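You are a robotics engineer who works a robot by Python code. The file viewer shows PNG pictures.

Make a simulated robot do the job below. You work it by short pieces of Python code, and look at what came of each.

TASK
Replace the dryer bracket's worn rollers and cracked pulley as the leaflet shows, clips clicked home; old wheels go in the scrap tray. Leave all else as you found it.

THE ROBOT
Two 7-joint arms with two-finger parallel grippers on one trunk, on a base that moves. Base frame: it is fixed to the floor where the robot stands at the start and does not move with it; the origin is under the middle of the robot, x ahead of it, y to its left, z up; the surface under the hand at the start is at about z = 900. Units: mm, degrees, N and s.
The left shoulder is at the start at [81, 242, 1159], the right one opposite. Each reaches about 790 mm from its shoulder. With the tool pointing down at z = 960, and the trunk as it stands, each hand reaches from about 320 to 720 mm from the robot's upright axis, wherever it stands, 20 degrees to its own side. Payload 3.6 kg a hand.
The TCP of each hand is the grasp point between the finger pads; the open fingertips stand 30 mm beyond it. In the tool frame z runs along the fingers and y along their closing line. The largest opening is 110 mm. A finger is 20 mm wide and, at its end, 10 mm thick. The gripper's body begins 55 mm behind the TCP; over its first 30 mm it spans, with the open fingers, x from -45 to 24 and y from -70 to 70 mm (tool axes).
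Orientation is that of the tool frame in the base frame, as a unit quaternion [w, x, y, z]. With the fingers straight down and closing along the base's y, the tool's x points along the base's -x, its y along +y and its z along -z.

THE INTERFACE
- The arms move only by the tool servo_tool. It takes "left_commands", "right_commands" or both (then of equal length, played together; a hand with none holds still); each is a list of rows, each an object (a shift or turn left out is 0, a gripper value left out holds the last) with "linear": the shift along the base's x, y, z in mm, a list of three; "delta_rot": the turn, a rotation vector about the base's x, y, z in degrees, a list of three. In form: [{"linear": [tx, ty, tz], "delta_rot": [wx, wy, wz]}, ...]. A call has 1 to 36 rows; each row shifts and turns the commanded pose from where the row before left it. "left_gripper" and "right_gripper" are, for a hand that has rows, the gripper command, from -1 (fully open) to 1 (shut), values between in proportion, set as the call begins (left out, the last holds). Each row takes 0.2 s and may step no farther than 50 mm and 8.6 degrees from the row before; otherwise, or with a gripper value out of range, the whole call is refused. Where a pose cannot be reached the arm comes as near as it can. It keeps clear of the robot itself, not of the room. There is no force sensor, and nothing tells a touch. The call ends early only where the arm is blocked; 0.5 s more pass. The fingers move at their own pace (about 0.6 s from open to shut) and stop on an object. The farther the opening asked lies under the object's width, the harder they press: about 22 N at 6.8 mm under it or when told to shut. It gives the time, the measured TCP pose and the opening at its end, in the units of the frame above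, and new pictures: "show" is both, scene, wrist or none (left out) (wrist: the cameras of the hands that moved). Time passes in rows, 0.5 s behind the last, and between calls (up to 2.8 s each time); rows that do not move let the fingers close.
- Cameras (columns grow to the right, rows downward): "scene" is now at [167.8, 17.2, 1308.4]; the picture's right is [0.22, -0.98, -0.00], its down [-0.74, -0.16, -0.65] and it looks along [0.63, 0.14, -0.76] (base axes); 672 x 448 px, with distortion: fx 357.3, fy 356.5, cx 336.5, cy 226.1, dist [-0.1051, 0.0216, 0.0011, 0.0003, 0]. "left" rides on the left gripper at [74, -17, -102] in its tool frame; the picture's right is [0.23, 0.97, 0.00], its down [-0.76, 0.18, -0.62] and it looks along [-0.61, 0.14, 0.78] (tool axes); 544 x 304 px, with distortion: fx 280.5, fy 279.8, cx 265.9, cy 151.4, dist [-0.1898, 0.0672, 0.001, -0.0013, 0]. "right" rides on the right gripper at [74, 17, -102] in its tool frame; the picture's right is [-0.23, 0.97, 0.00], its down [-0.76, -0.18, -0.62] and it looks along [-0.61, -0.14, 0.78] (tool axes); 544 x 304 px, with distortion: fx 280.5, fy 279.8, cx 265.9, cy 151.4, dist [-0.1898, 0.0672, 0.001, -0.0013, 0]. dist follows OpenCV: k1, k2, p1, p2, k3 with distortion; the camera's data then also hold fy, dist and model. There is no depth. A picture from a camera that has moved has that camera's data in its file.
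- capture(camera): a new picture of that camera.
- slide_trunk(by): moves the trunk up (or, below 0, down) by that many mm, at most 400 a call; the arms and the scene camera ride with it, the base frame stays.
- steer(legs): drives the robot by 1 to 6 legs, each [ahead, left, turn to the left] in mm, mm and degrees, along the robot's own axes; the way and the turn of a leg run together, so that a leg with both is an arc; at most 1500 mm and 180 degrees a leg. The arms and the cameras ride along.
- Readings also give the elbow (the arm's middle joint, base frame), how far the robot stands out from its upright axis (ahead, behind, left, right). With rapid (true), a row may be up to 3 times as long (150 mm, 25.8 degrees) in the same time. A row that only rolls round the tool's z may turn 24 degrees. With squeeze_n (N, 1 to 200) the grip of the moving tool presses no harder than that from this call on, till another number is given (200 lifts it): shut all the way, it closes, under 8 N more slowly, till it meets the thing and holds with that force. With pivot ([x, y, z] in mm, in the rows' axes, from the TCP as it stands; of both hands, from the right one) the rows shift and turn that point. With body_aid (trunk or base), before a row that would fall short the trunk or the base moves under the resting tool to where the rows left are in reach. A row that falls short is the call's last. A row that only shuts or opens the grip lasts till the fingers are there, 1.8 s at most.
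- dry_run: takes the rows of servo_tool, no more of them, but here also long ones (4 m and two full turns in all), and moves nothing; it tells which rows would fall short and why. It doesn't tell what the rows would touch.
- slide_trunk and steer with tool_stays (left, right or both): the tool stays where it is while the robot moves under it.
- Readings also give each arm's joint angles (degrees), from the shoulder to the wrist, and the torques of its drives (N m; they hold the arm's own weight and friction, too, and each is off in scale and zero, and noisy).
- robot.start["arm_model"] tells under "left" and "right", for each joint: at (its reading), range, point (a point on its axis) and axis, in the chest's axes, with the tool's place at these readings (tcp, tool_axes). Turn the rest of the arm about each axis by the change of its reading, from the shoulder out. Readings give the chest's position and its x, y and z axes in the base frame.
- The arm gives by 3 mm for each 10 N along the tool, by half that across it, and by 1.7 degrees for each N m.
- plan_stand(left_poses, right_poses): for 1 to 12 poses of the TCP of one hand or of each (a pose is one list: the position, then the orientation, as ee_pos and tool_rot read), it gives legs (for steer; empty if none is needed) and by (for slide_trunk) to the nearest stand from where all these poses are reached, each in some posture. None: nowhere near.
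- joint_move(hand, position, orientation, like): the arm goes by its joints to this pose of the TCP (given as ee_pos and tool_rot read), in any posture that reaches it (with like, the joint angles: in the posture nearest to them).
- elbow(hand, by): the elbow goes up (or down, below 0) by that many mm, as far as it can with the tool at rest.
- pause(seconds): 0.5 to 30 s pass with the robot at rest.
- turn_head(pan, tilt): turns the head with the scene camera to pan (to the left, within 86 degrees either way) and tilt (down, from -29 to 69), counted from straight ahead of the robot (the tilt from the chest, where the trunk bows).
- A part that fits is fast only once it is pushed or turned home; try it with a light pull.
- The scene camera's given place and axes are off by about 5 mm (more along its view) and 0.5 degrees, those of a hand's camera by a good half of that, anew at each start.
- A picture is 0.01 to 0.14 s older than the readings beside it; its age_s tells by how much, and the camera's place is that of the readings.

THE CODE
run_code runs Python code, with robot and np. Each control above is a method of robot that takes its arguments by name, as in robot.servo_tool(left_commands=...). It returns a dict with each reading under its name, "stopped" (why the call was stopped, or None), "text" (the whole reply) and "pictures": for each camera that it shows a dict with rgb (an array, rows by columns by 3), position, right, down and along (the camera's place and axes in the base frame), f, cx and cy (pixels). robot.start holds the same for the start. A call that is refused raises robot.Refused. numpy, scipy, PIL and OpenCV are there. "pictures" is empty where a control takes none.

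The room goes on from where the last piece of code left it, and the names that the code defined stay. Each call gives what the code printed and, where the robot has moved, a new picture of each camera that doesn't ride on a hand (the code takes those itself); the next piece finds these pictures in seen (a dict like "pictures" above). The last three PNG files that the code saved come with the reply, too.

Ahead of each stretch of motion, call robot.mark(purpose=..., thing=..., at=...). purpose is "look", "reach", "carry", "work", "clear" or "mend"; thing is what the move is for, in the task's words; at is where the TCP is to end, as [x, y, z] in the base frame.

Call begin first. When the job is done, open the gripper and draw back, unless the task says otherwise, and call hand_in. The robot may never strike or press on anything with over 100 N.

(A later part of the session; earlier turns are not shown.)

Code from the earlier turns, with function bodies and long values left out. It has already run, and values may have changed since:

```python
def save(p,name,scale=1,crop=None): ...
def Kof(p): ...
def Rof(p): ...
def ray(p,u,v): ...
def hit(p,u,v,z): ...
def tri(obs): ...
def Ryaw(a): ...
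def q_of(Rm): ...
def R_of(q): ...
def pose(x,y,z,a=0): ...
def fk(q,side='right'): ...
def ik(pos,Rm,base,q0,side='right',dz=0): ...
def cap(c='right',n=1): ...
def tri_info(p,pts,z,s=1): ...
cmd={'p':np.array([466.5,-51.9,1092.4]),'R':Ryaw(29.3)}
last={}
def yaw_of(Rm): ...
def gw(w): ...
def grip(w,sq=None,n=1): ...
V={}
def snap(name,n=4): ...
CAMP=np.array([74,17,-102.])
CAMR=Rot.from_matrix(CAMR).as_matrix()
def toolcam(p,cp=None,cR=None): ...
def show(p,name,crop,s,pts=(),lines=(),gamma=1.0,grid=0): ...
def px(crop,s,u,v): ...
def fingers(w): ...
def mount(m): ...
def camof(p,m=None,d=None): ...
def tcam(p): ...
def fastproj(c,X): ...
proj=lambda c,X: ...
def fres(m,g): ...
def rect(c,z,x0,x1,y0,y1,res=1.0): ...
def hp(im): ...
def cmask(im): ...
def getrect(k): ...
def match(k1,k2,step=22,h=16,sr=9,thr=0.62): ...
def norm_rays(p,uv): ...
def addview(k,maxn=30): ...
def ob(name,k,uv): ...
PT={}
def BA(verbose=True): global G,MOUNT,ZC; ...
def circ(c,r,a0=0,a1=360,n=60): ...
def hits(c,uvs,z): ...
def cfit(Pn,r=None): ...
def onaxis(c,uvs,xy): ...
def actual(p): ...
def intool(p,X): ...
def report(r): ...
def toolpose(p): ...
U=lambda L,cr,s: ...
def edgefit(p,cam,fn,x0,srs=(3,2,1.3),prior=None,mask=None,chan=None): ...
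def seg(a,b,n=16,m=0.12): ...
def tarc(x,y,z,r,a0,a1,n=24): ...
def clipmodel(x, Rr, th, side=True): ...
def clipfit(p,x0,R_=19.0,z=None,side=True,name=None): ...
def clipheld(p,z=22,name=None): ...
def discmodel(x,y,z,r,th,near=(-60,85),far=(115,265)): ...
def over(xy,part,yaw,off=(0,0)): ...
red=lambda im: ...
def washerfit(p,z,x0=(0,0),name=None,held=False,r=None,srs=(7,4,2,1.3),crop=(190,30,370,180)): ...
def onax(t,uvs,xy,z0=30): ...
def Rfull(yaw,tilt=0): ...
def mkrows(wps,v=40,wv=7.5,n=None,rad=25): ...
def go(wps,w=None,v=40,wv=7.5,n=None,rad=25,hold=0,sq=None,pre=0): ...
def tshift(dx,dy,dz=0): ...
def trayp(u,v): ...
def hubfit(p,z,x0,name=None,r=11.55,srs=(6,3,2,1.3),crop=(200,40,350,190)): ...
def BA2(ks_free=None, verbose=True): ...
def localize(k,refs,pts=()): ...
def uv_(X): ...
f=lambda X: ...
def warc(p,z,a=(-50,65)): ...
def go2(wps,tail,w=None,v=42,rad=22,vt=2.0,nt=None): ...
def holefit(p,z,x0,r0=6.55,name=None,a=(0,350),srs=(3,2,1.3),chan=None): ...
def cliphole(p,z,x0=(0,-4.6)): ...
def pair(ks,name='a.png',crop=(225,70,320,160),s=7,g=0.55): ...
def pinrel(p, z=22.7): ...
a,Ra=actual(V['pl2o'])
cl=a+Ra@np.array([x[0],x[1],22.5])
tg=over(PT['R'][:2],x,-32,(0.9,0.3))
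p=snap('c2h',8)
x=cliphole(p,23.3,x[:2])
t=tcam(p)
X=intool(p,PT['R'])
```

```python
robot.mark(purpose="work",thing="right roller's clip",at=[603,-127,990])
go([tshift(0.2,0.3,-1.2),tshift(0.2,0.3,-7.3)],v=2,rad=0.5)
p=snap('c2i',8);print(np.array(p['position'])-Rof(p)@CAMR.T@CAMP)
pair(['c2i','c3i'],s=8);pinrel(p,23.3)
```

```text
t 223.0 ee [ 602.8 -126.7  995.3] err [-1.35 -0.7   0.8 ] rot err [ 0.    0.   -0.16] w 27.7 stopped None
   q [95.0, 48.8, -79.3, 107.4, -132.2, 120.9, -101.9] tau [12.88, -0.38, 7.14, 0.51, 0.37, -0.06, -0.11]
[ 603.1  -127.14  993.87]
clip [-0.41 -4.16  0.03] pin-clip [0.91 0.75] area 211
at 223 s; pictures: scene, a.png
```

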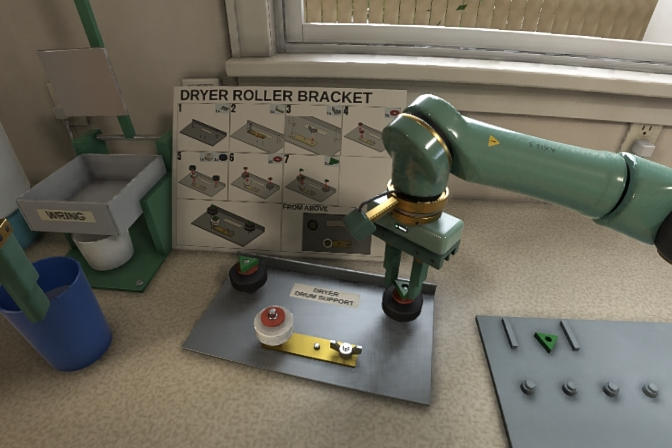

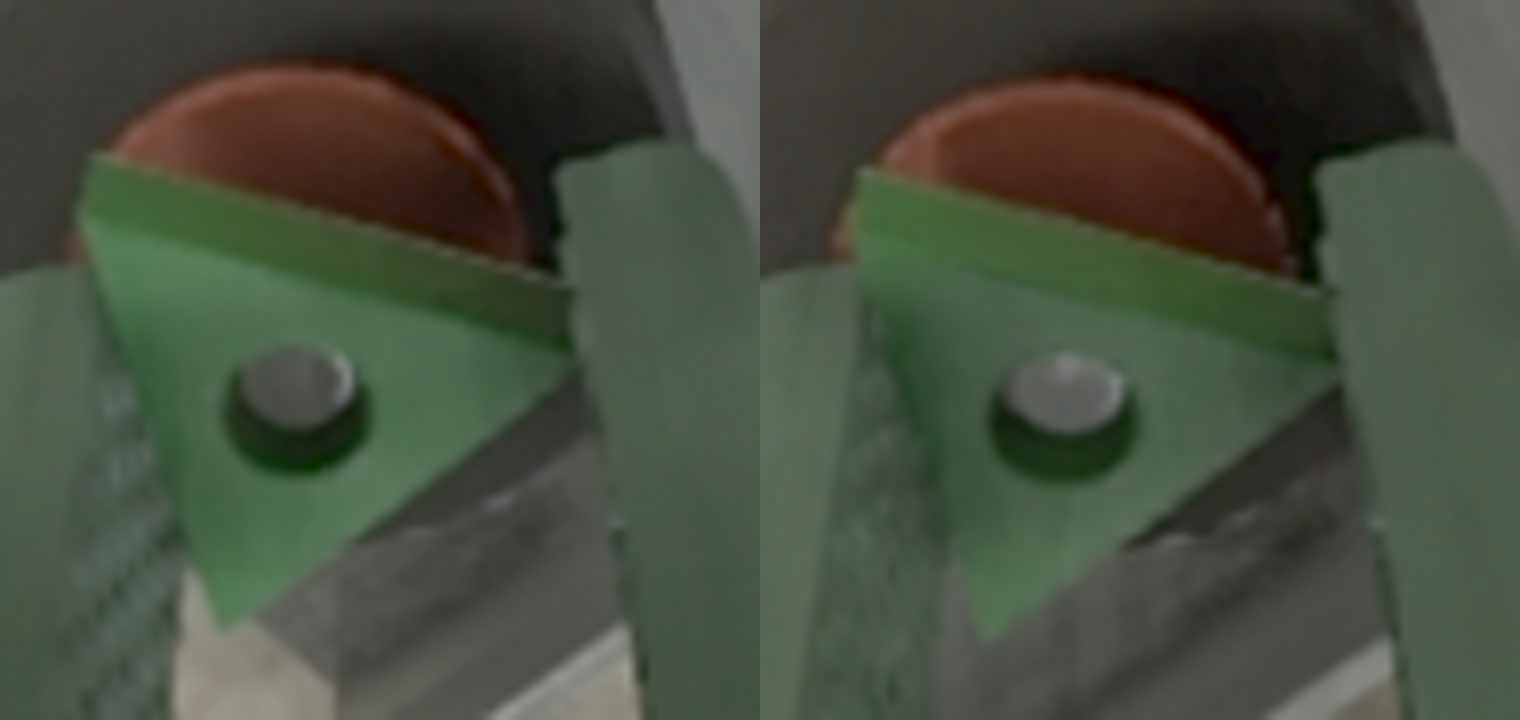

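```python
go([(*cmd['p'][:2],984.0,-32)],v=2.5)
p=snap('c2p',8);zs=0.5*(last['right_ee_pos'][2]+(np.array(p['position'])-Rof(p)@CAMR.T@CAMP)[2]);print('seat z',zs);pinrel(p,23.3)
assert zs<992.3
go([(*cmd['p'][:2],zs+3.2,-32)],v=3,hold=1)
p=snap('c2t',8);print(np.array(p['position'])-Rof(p)@CAMR.T@CAMP);pinrel(p,23.3)
pair(['c2p','c2t','g2c'],s=6,crop=(230,75,315,160))
```

```text
t 224.6 ee [ 602.5 -126.4  990.7] err [-1.65 -0.4   6.7 ] rot err [ 0.14  0.08 -0.16] w 27.7 stopped None
   q [94.4, 48.9, -79.3, 107.4, -132.4, 120.1, -101.6] tau [6.81, -1.47, 2.91, 0.52, 0.19, -0.4, -0.1]
seat z 990.4877550140611
clip [-0.42 -4.09  0.03] pin-clip [ 0.22 -0.07] area 145
t 226.1 ee [ 602.7 -126.3  990.7] err [-1.45 -0.3  -2.99] rot err [-0.08  0.14 -0.16] w 27.7 stopped None
   q [94.7, 48.8, -79.5, 107.5, -132.2, 120.3, -101.5] tau [16.5, -1.02, 10.06, 0.79, 0.1, -0.43, -0.11]
[ 602.82 -128.16  991.24]
clip [-0.44 -4.13  0.03] pin-clip [ 0.25 -0.05] area 144
at 226 s; pictures: scene, a.png
```

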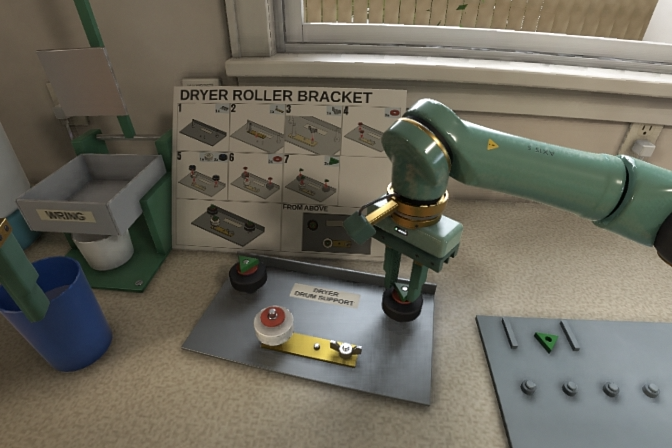

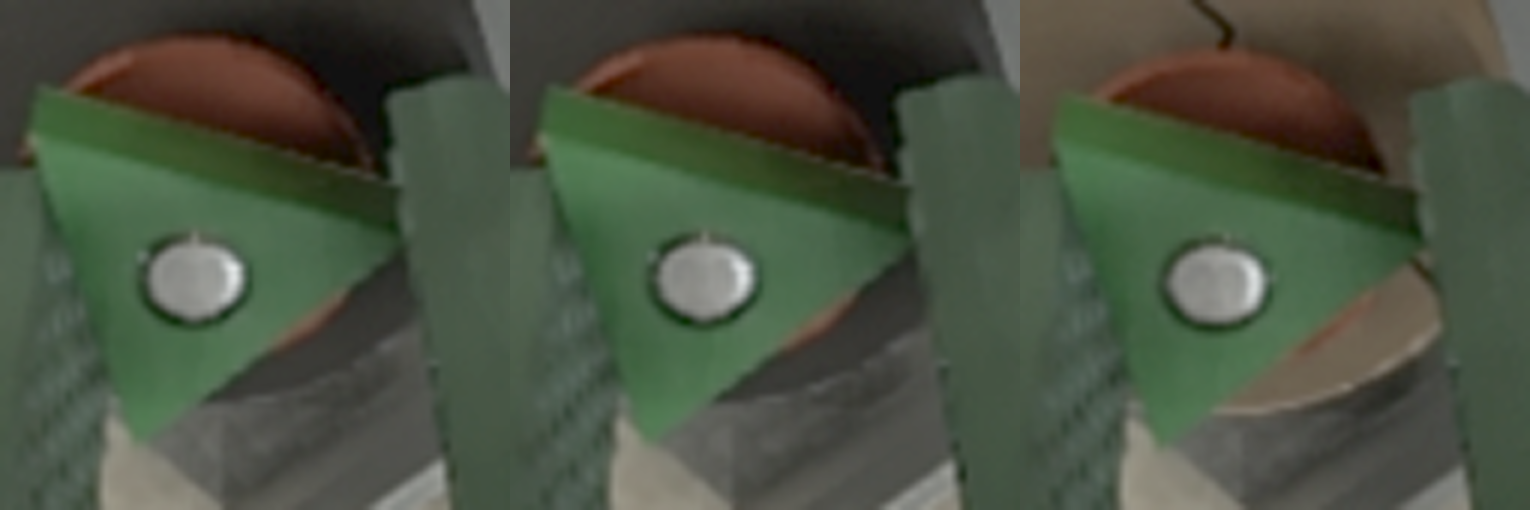

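```python
robot.mark(purpose="clear",thing="right roller's clip",at=[603,-127,1020])
grip(43)
p=snap('c2o');pinrel(p,26)
x=clipfit(V['pl1o'],[-1,-4.6,22.5,0],z=22.5)
a,Ra=actual(V['pl1o']);cl=a+Ra@np.array([x[0],x[1],22.5]);print('clip at',cl)
tg=over(cl[:2],(0,-4.6),-32,(0.6,0.3))
robot.mark(purpose="reach",thing="pulley's clip",at=[*tg,941])
go2([tshift(0,0,28),(*tg,990,-32),(*tg,948,-32)],[(*tg,941,-32)],nt=3,v=36,rad=20)
p=snap('c1');x=clipfit(p,[0,-4.6,23,0],z=23,name='a.png')
```

```text
t 226.8 ee [ 603.5 -126.3  994.3] err [-0.65 -0.3   0.61] rot err [-0.08  0.14 -0.16] w 43.6 stopped None
   q [95.1, 48.6, -79.5, 107.2, -132.0, 120.7, -101.8] tau [13.43, -1.0, 7.11, 0.42, 0.3, 0.13, -0.15]
clip [-0.38 -5.57  0.04] pin-clip [0.28 0.1 ] area 142
R 19.0
clip in tool [-2.01 -4.93 22.5   0.53] res 0.11
clip at [ 588.35 -342.68  917.34]
t 229.8 ee [ 590.3 -340.1  941.8] err [-1.09 -1.62  0.8 ] rot err [-0.08  0.14 -0.16] w 43.6 stopped None
   q [87.3, 88.6, -82.9, 124.1, -125.6, 103.7, -115.7] tau [6.3, 1.18, 6.63, 0.47, 0.22, 0.17, -0.14]
R 18.7
clip in tool [ 0.76 -2.   23.    0.21] res 0.12
at 230 s; pictures: scene, a.png
```

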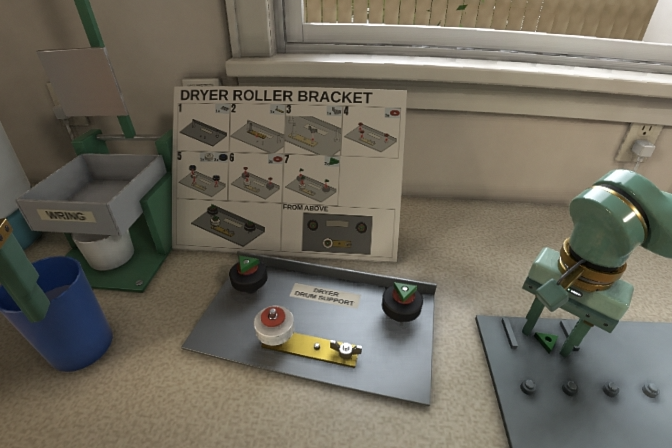

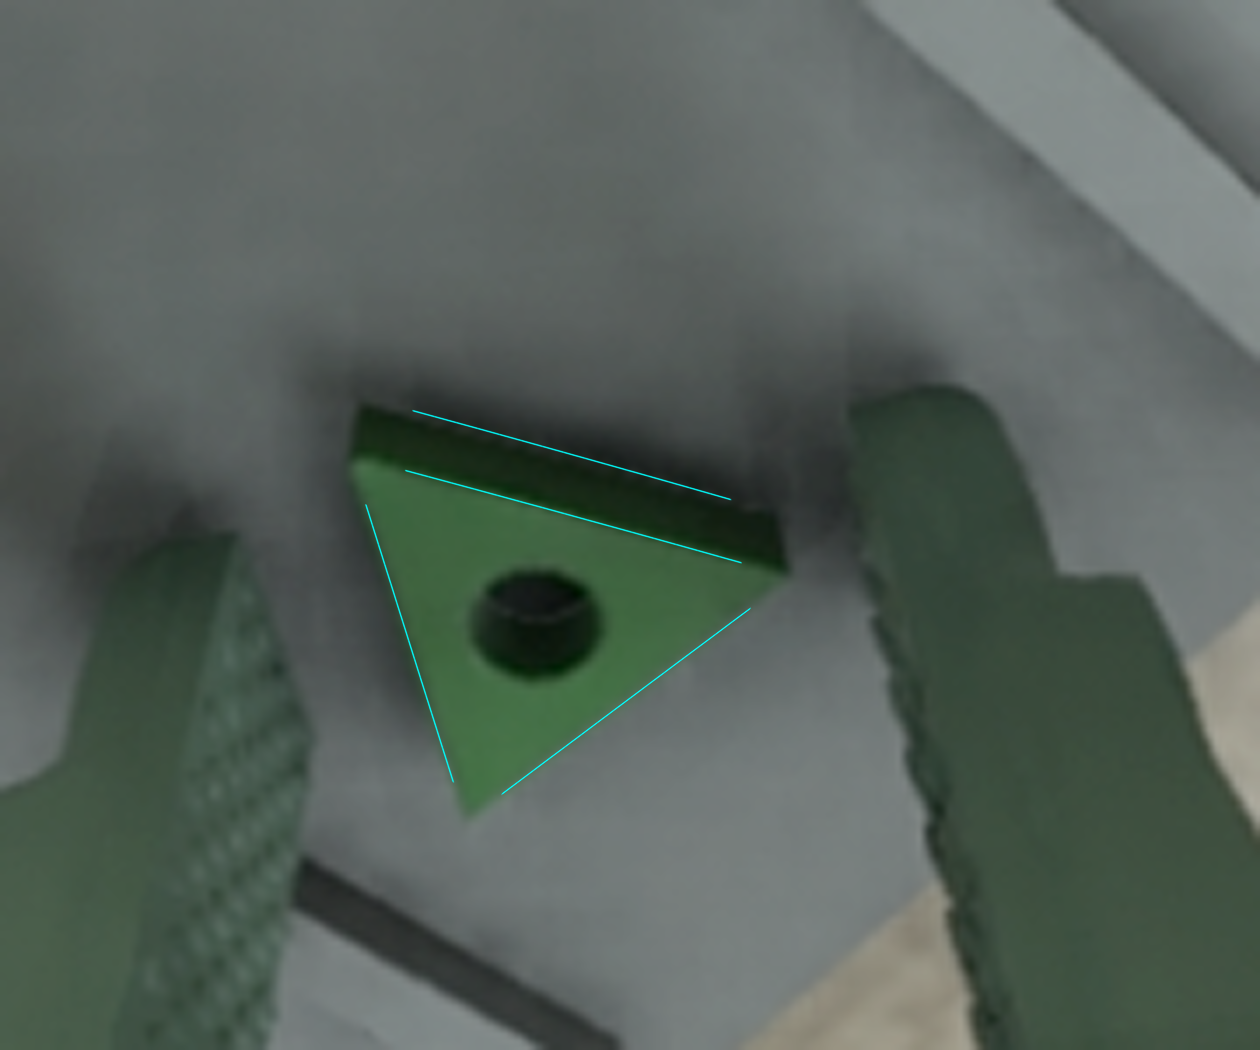

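```python
go([tshift(0.4,2.0,0)],n=1)
grip(0)
p=snap('c1c');x=cliphole(p,23.3,(0.3,-4.4));clipheld(p,23.3)
assert 25<last['right_gripper_width']<29.5
tg=over(PT['P'][:2],x,-32,(0.9,0.6))
robot.mark(purpose="carry",thing="pulley's clip",at=[*tg,995])
go2([tshift(0,0,50),(555,-170,1028,-32),(*tg,1031,-32),(*tg,1010.8,-32)],[(*tg,1006,-32)],nt=5,v=38,rad=22)
p=snap('c1h',8);x=cliphole(p,23.3,x[:2]);t=tcam(p)
localize('c1h',['h1','u1','g1','w1','R0']);X=intool(p,PT['P']);print(X)
show(p,'a.png',(220,60,320,160),10,lines=[proj(t,circ((x[0],x[1],X[2]),4.2)),proj(t,circ((x[0],x[1],X[2]+9.8),5.9,-50,80))],gamma=0.5)
```

```text
t 230.3 ee [ 591.4 -337.8  941.5] err [-0.71 -1.23  0.5 ] rot err [-0.08  0.14 -0.16] w 43.6 stopped None
   q [87.3, 88.1, -82.9, 123.7, -125.7, 103.7, -115.5] tau [5.8, 1.09, 6.69, 0.47, 0.21, 0.11, -0.1]
t 230.9 ee [ 591.6 -337.7  941.1] err [-0.51 -1.13  0.1 ] rot err [-0.08  0.14 -0.16] w 27.7 stopped None
   q [87.2, 88.0, -82.9, 123.7, -125.7, 103.6, -115.5] tau [5.76, 1.08, 6.39, 0.7, 0.26, 0.1, -0.11]
clip hole [ 0.07 -4.53  4.67] 0.1
held clip [ 0.07 -4.53  0.21] res 0.1
t 235.3 ee [ 525.8   39.1 1005.4] err [-0.04 -0.24 -0.6 ] rot err [-0.05  0.25 -0.16] w 27.7 stopped None
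   q [97.7, 18.3, -80.8, 92.0, -133.7, 122.2, -87.5] tau [14.97, -0.65, 7.14, 0.9, 0.3, 0.04, -0.15]
clip hole [-0.03 -4.56  4.75] 0.12
localized with 417 patches, d [-0.44 -0.17 -0.74 -0.    0.01 -0.04] actual-cmd [-0.89 -0.42 -0.64]
[-0.13 -4.59 34.26]
at 235 s; pictures: scene, a.png
```

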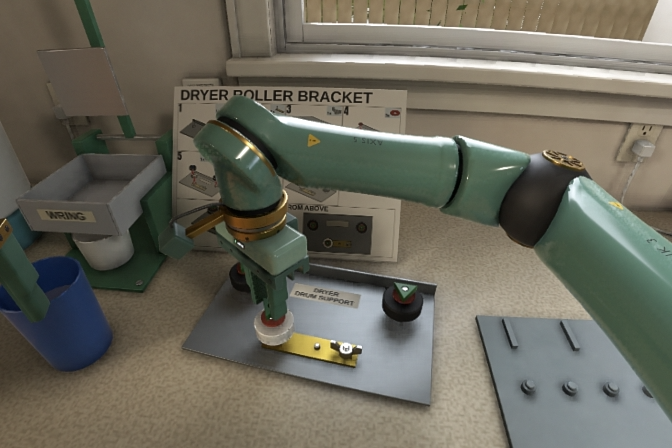

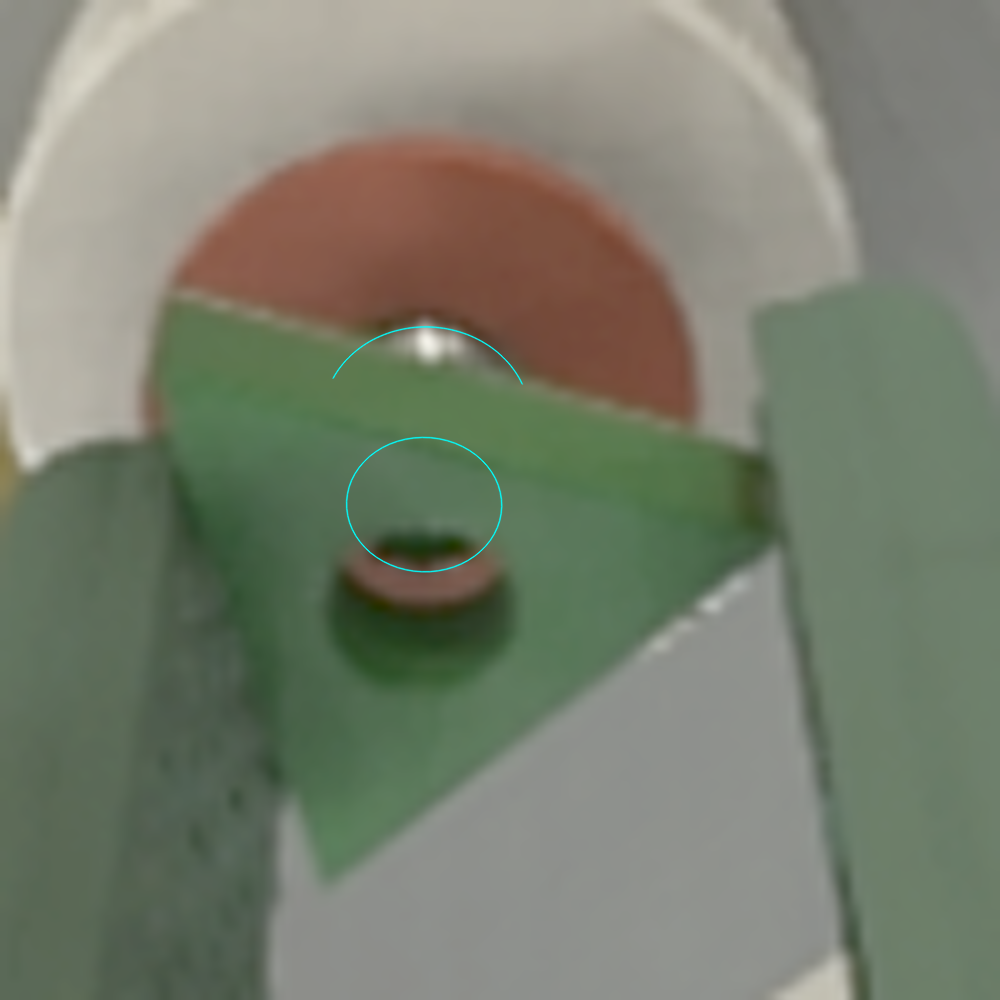

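```python
def zmeas(p): return 0.5*(p['ee'][2]+(np.array(p['position'])-Rof(p)@CAMR.T@CAMP)[2])
robot.mark(purpose="work",thing="pulley's clip",at=[525,39,995])
go([tshift(0,0,-7)],v=2)
p=snap('c1i',8);print(zmeas(p));pair(['c1i','c2i'],'b.png',s=7)
assert zmeas(p)<1001.2
go([(*cmd['p'][:2],988.3,-32)],v=2.5)
p=snap('c1p',8);zs=zmeas(p);print('seat z',zs);pinrel(p,23.3)
assert zs<996.8
go([(*cmd['p'][:2],zs+3.2,-32)],v=3,hold=1)
p=snap('c1t',8);print(zmeas(p));pinrel(p,23.3)
pair(['c1p','c1t','g1c'],s=6,crop=(230,75,315,160))
```

```text
t 236.7 ee [ 525.4   38.3 1000.8] err [-0.44 -1.04  1.8 ] rot err [-0.16  0.28 -0.16] w 27.7 stopped None
   q [97.2, 18.4, -81.0, 92.0, -133.8, 121.7, -87.3] tau [15.11, -1.25, 6.84, -0.1, -0.02, -0.17, -0.14]
1001.0124731689931
t 238.2 ee [525.5  38.9 995.3] err [-0.34 -0.44  7.  ] rot err [-0.08  0.14 -0.16] w 27.7 stopped None
   q [96.1, 18.2, -80.4, 92.0, -135.1, 122.0, -87.5] tau [9.42, -1.67, 2.76, -0.06, -0.04, -0.42, -0.09]
seat z 995.3261120480972
clip [-0.31 -4.97  0.01] pin-clip [0.77 0.91] area 154
t 239.7 ee [525.6  38.9 995.4] err [-0.24 -0.44 -3.13] rot err [-0.16  0.28 -0.16] w 27.7 stopped None
   q [96.3, 18.3, -80.5, 92.2, -134.8, 122.0, -87.3] tau [19.03, -0.71, 9.92, 0.69, -0.29, -0.33, -0.15]
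995.4636847991766
clip [-0.3  -4.94  0.01] pin-clip [0.73 0.8 ] area 151
at 240 s; pictures: scene, b.png, a.png
```

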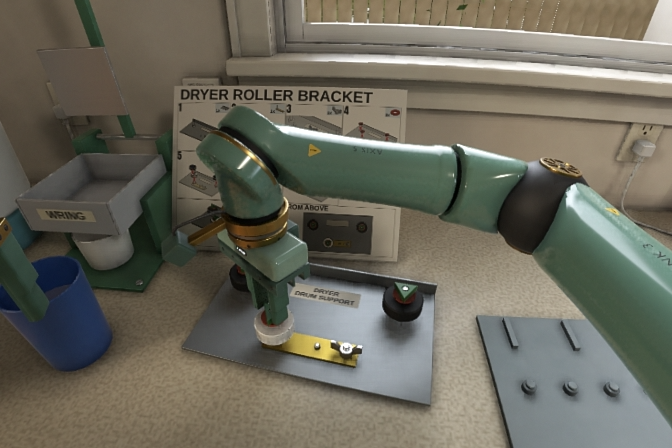

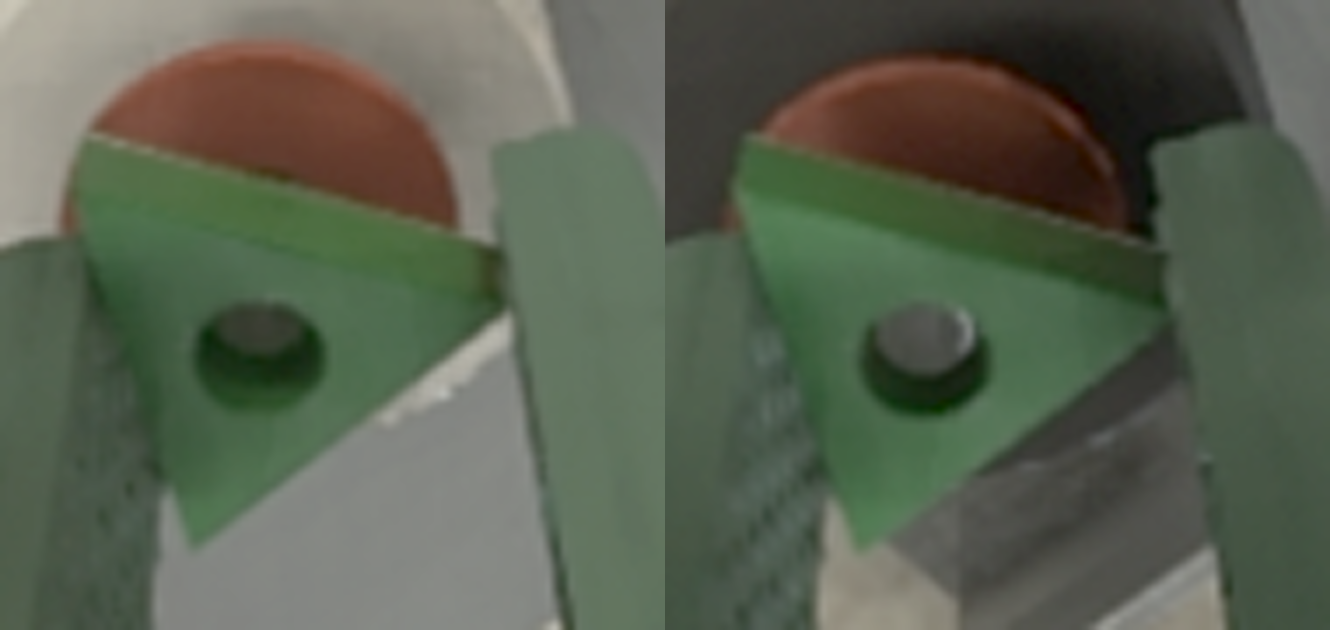

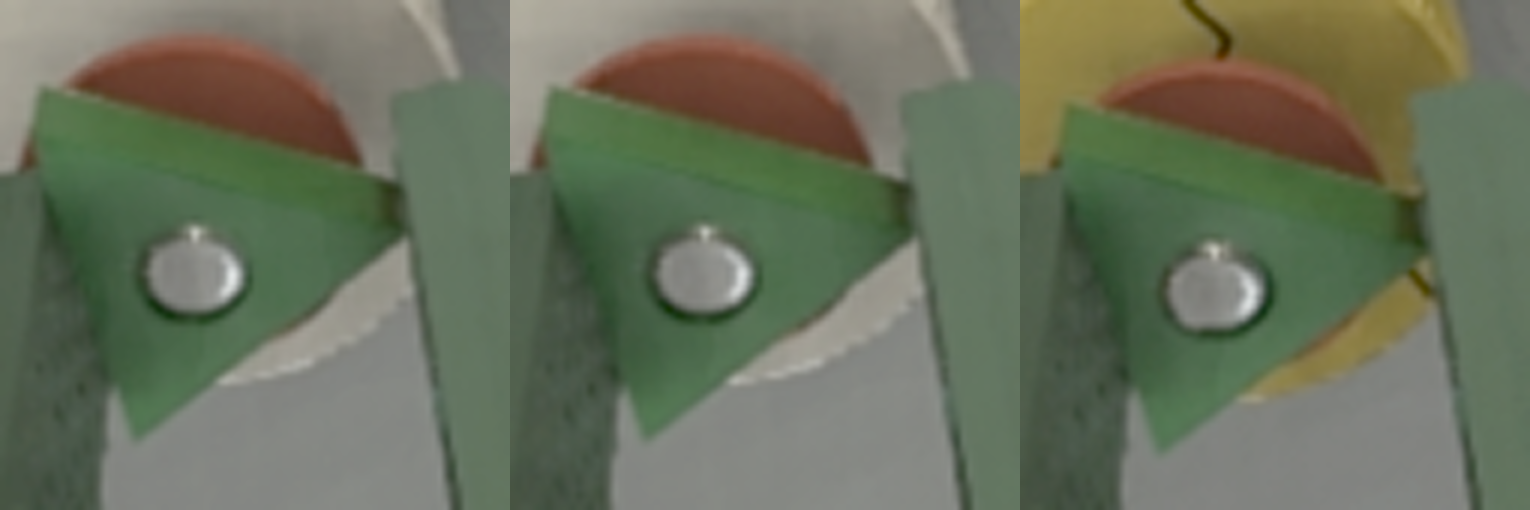

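```python
robot.mark(purpose="clear",thing="dryer bracket",at=[500,-150,1100])
grip(44)
p=snap('c1o');pinrel(p,26)
go([tshift(0,0,45),(490,-190,1110,-32)],w=110,v=36,rad=30)
F=cap('scene',6);show(F,'a.png',(170,230,450,410),5,gamma=0.75)
p=snap('fin');save(p,'c.png',2.5)
robot.mark(purpose="look",thing="scrap tray",at=[490,-190,1110])
r=robot.turn_head(pan=-80,tilt=32)
F2=cap('scene',6);save(F2,'b.png',2.2)
```

```text
t 240.3 ee [ 526.    38.8 1000. ] err [ 0.16 -0.54  1.47] rot err [-0.16  0.28 -0.16] w 44.7 stopped None
   q [96.7, 18.2, -80.5, 91.9, -134.6, 122.3, -87.6] tau [15.76, -1.65, 6.77, 0.47, 0.29, 0.14, -0.12]
clip [ 0.88 -5.4   0.02] pin-clip [0.61 0.91] area 145
t 242.8 ee [ 488.2 -191.3 1109.3] err [-1.8 -1.3 -0.7] rot err [ 0.03  0.11 -0.16] w 109.9 stopped None
   q [108.7, 57.1, -67.9, 130.5, -119.7, 139.4, -93.9] tau [9.87, -1.68, 5.24, -1.41, 0.3, 0.17, -0.2]
at 244 s; pictures: scene, a.png, c.png, b.png
```

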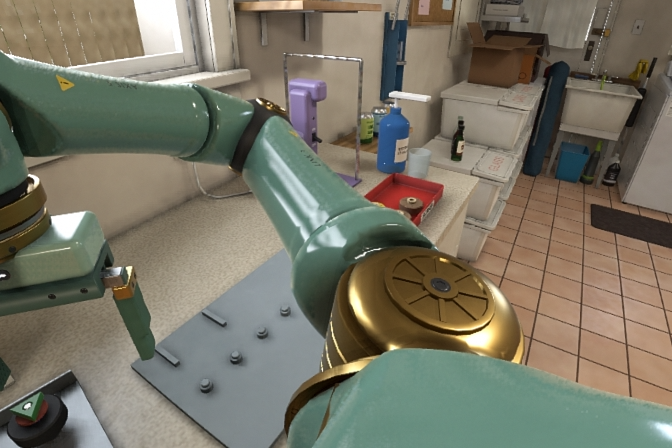

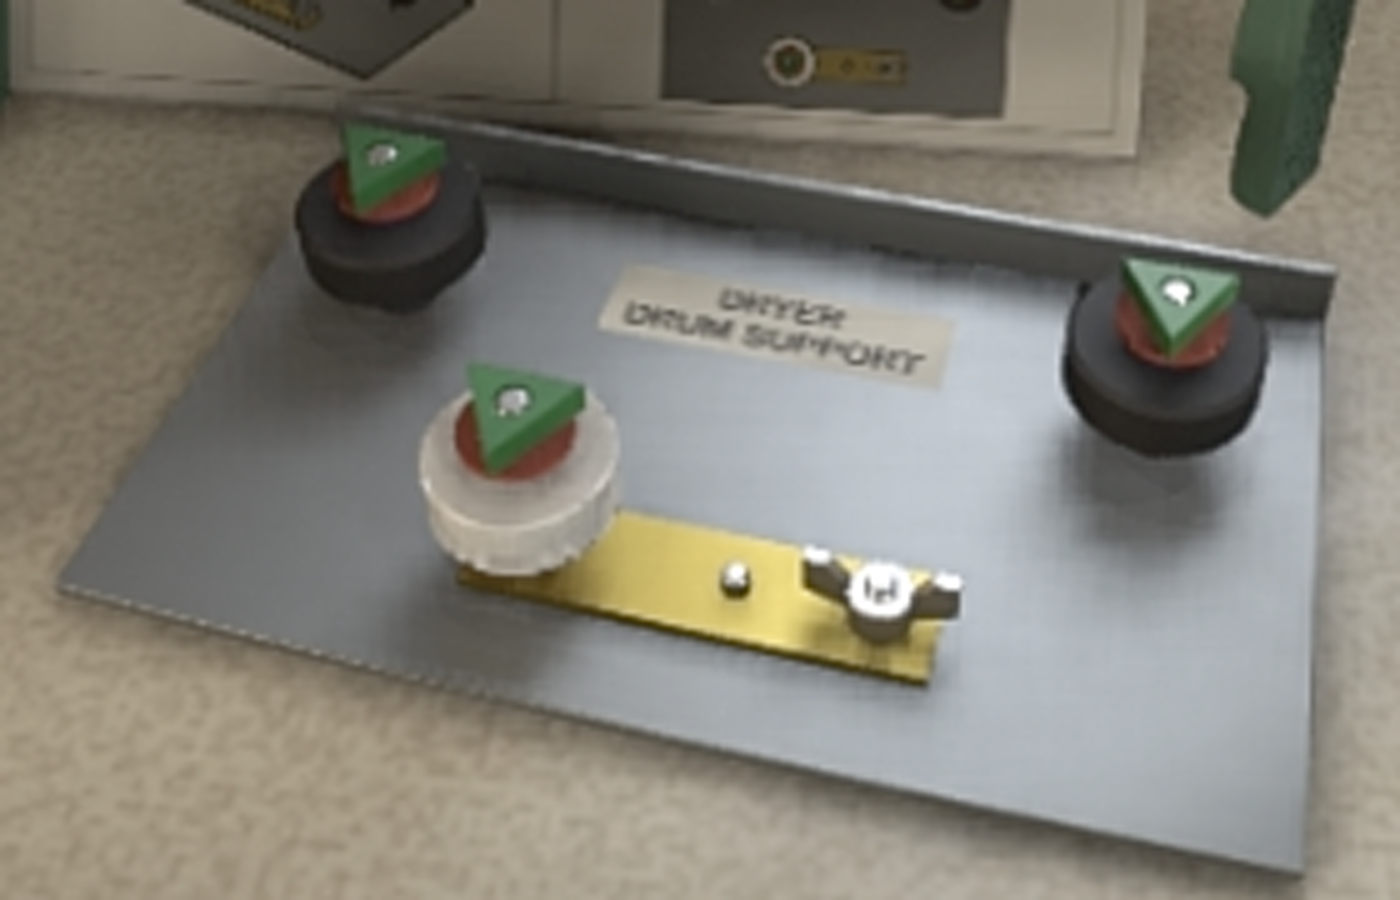

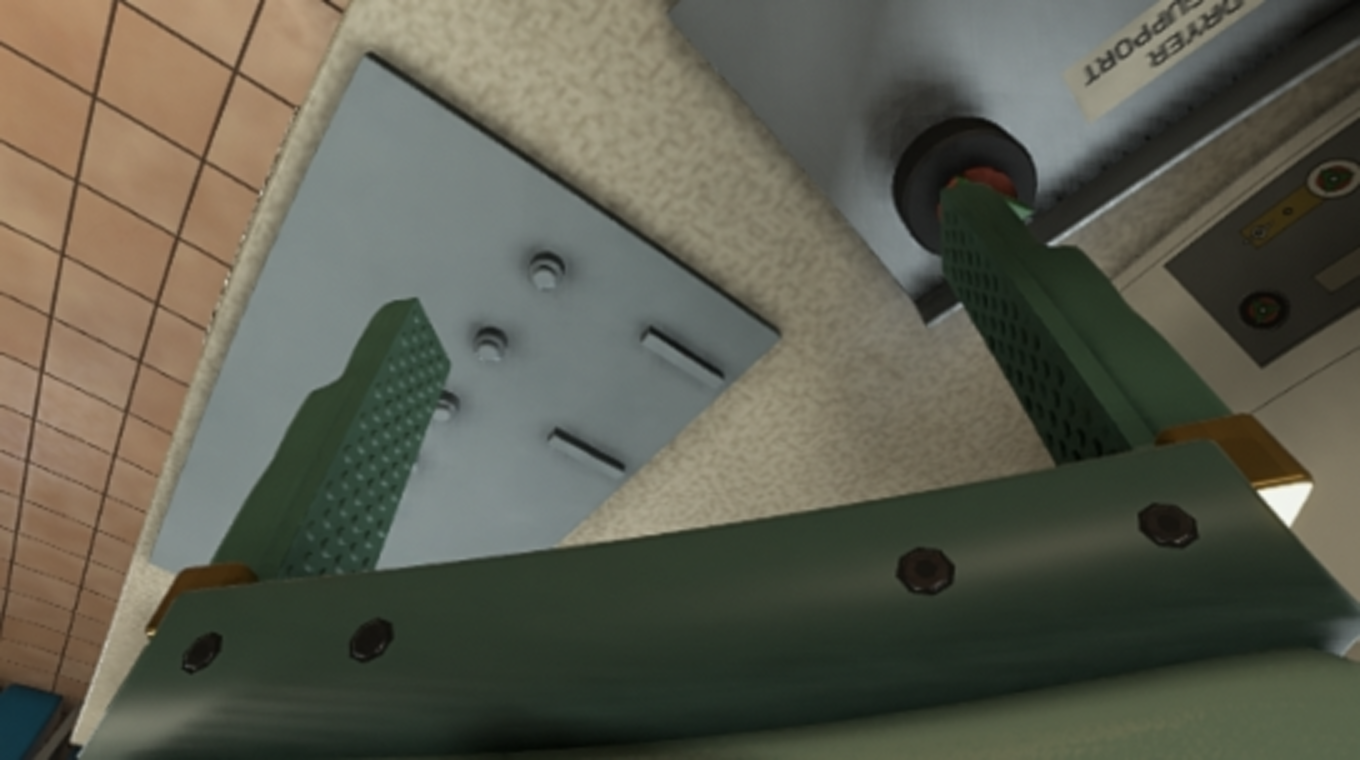

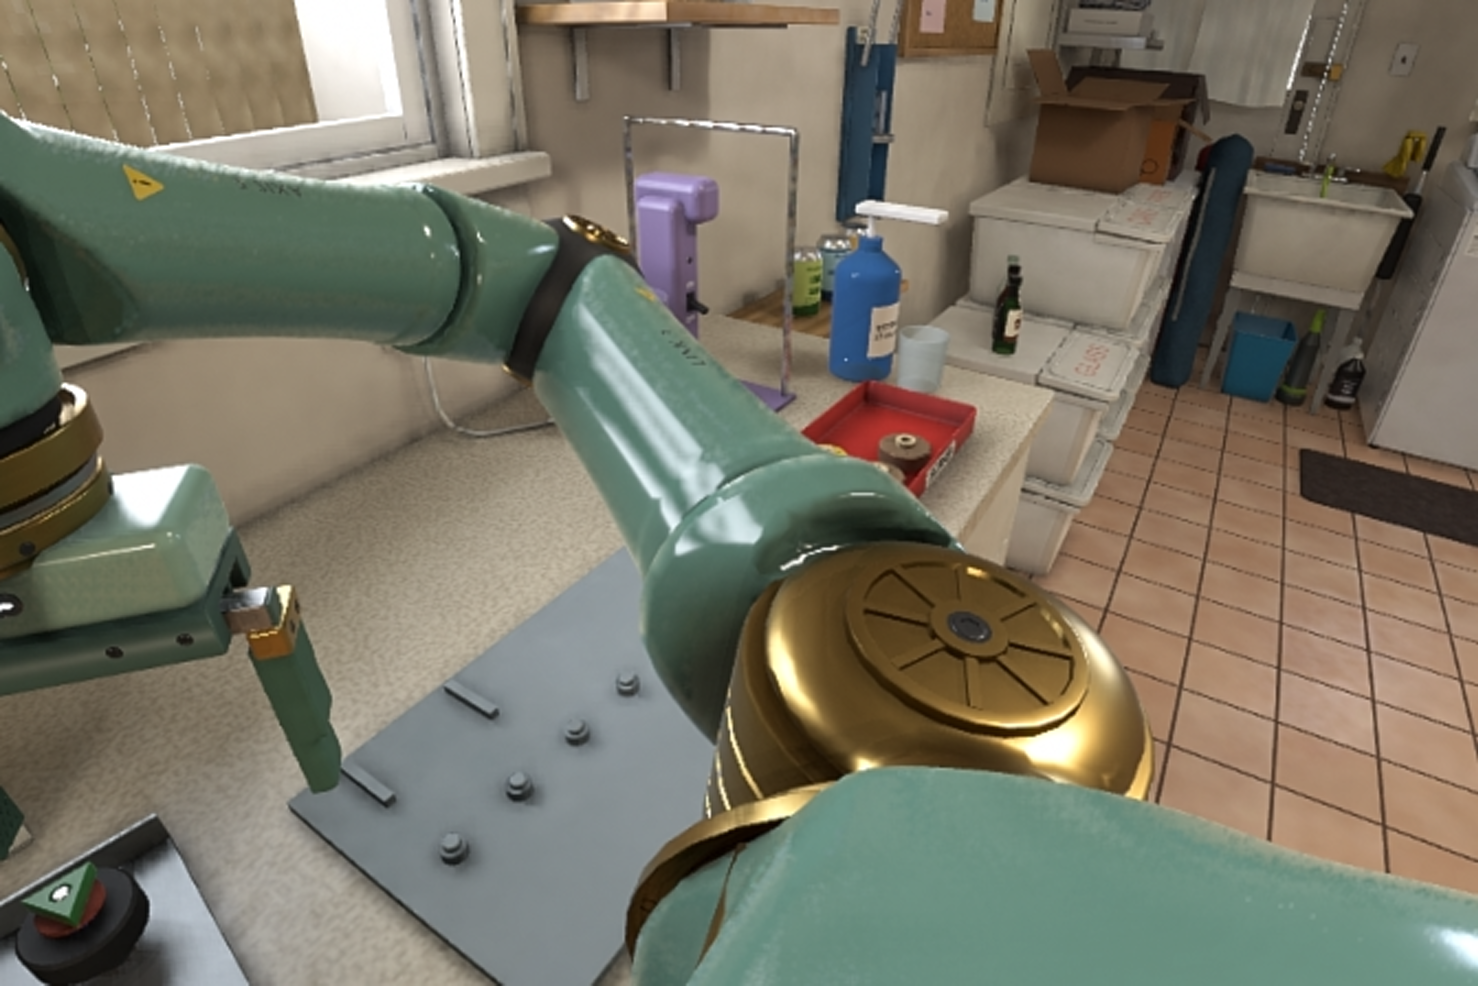

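```python
from PIL import Image
for c in ["scene","right"]:
    r = robot.capture(camera=c)
    p = r["pictures"][c]
    im = Image.fromarray(np.asarray(p["rgb"]).astype(np.uint8))
    im = im.resize((im.width*2, im.height*2), Image.LANCZOS)
    im.save(f"final_{c}.png")
print(r["text"][:1500])
```

```text
taken
at 244 s; pictures: final_scene.png, final_right.png
```

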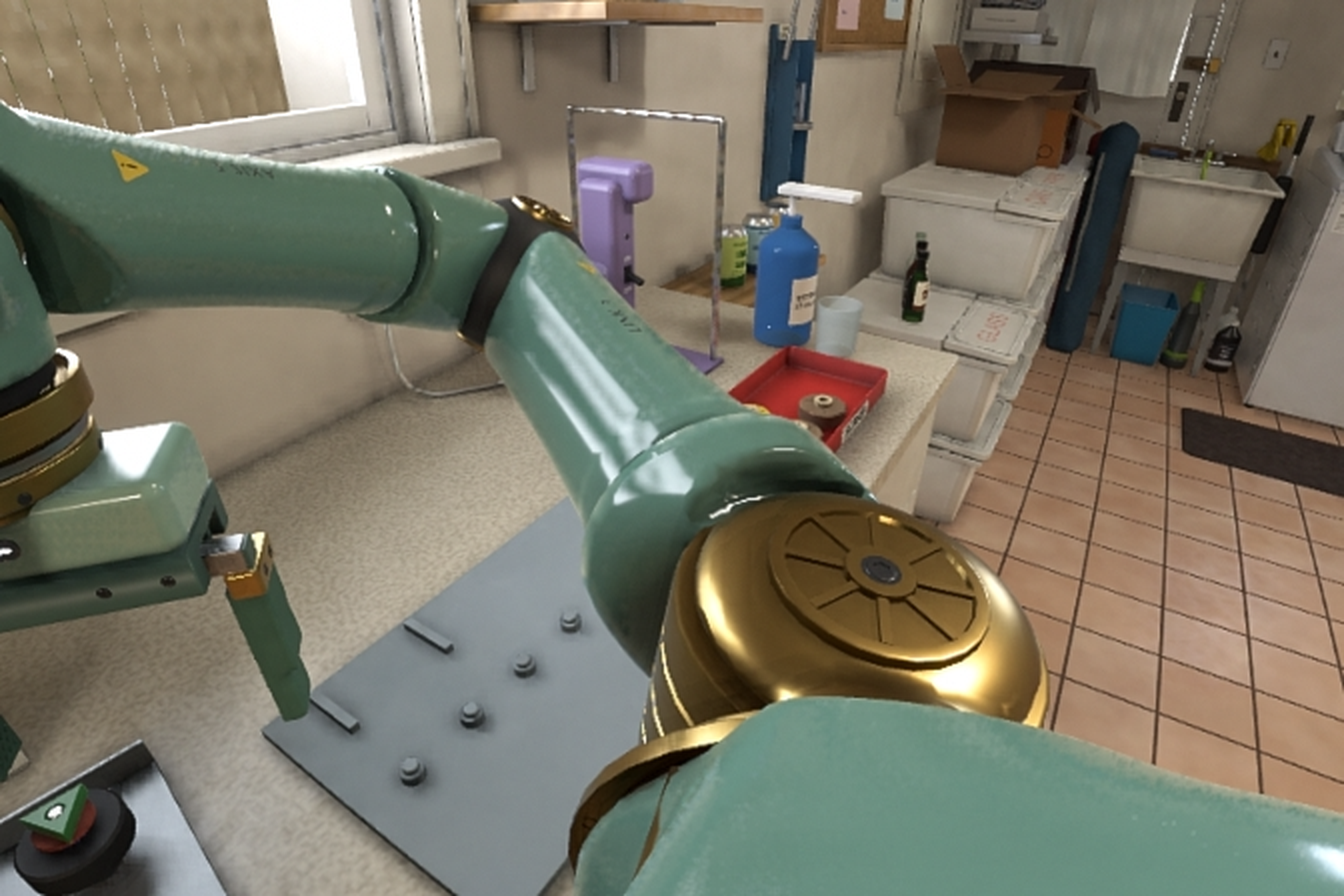

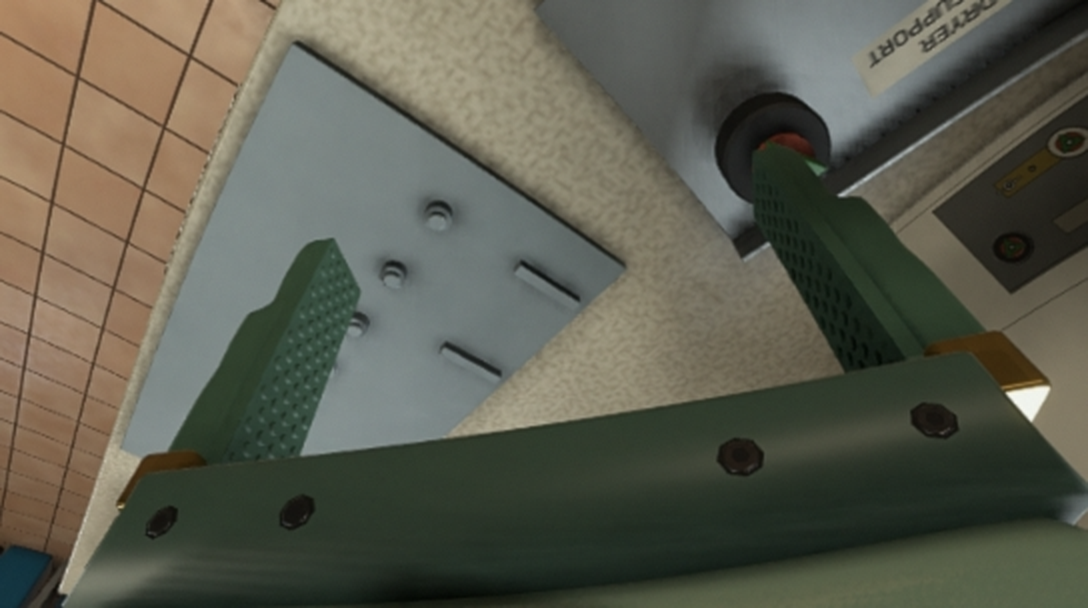

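Request:
hand_in()

```text
Handed in.
```

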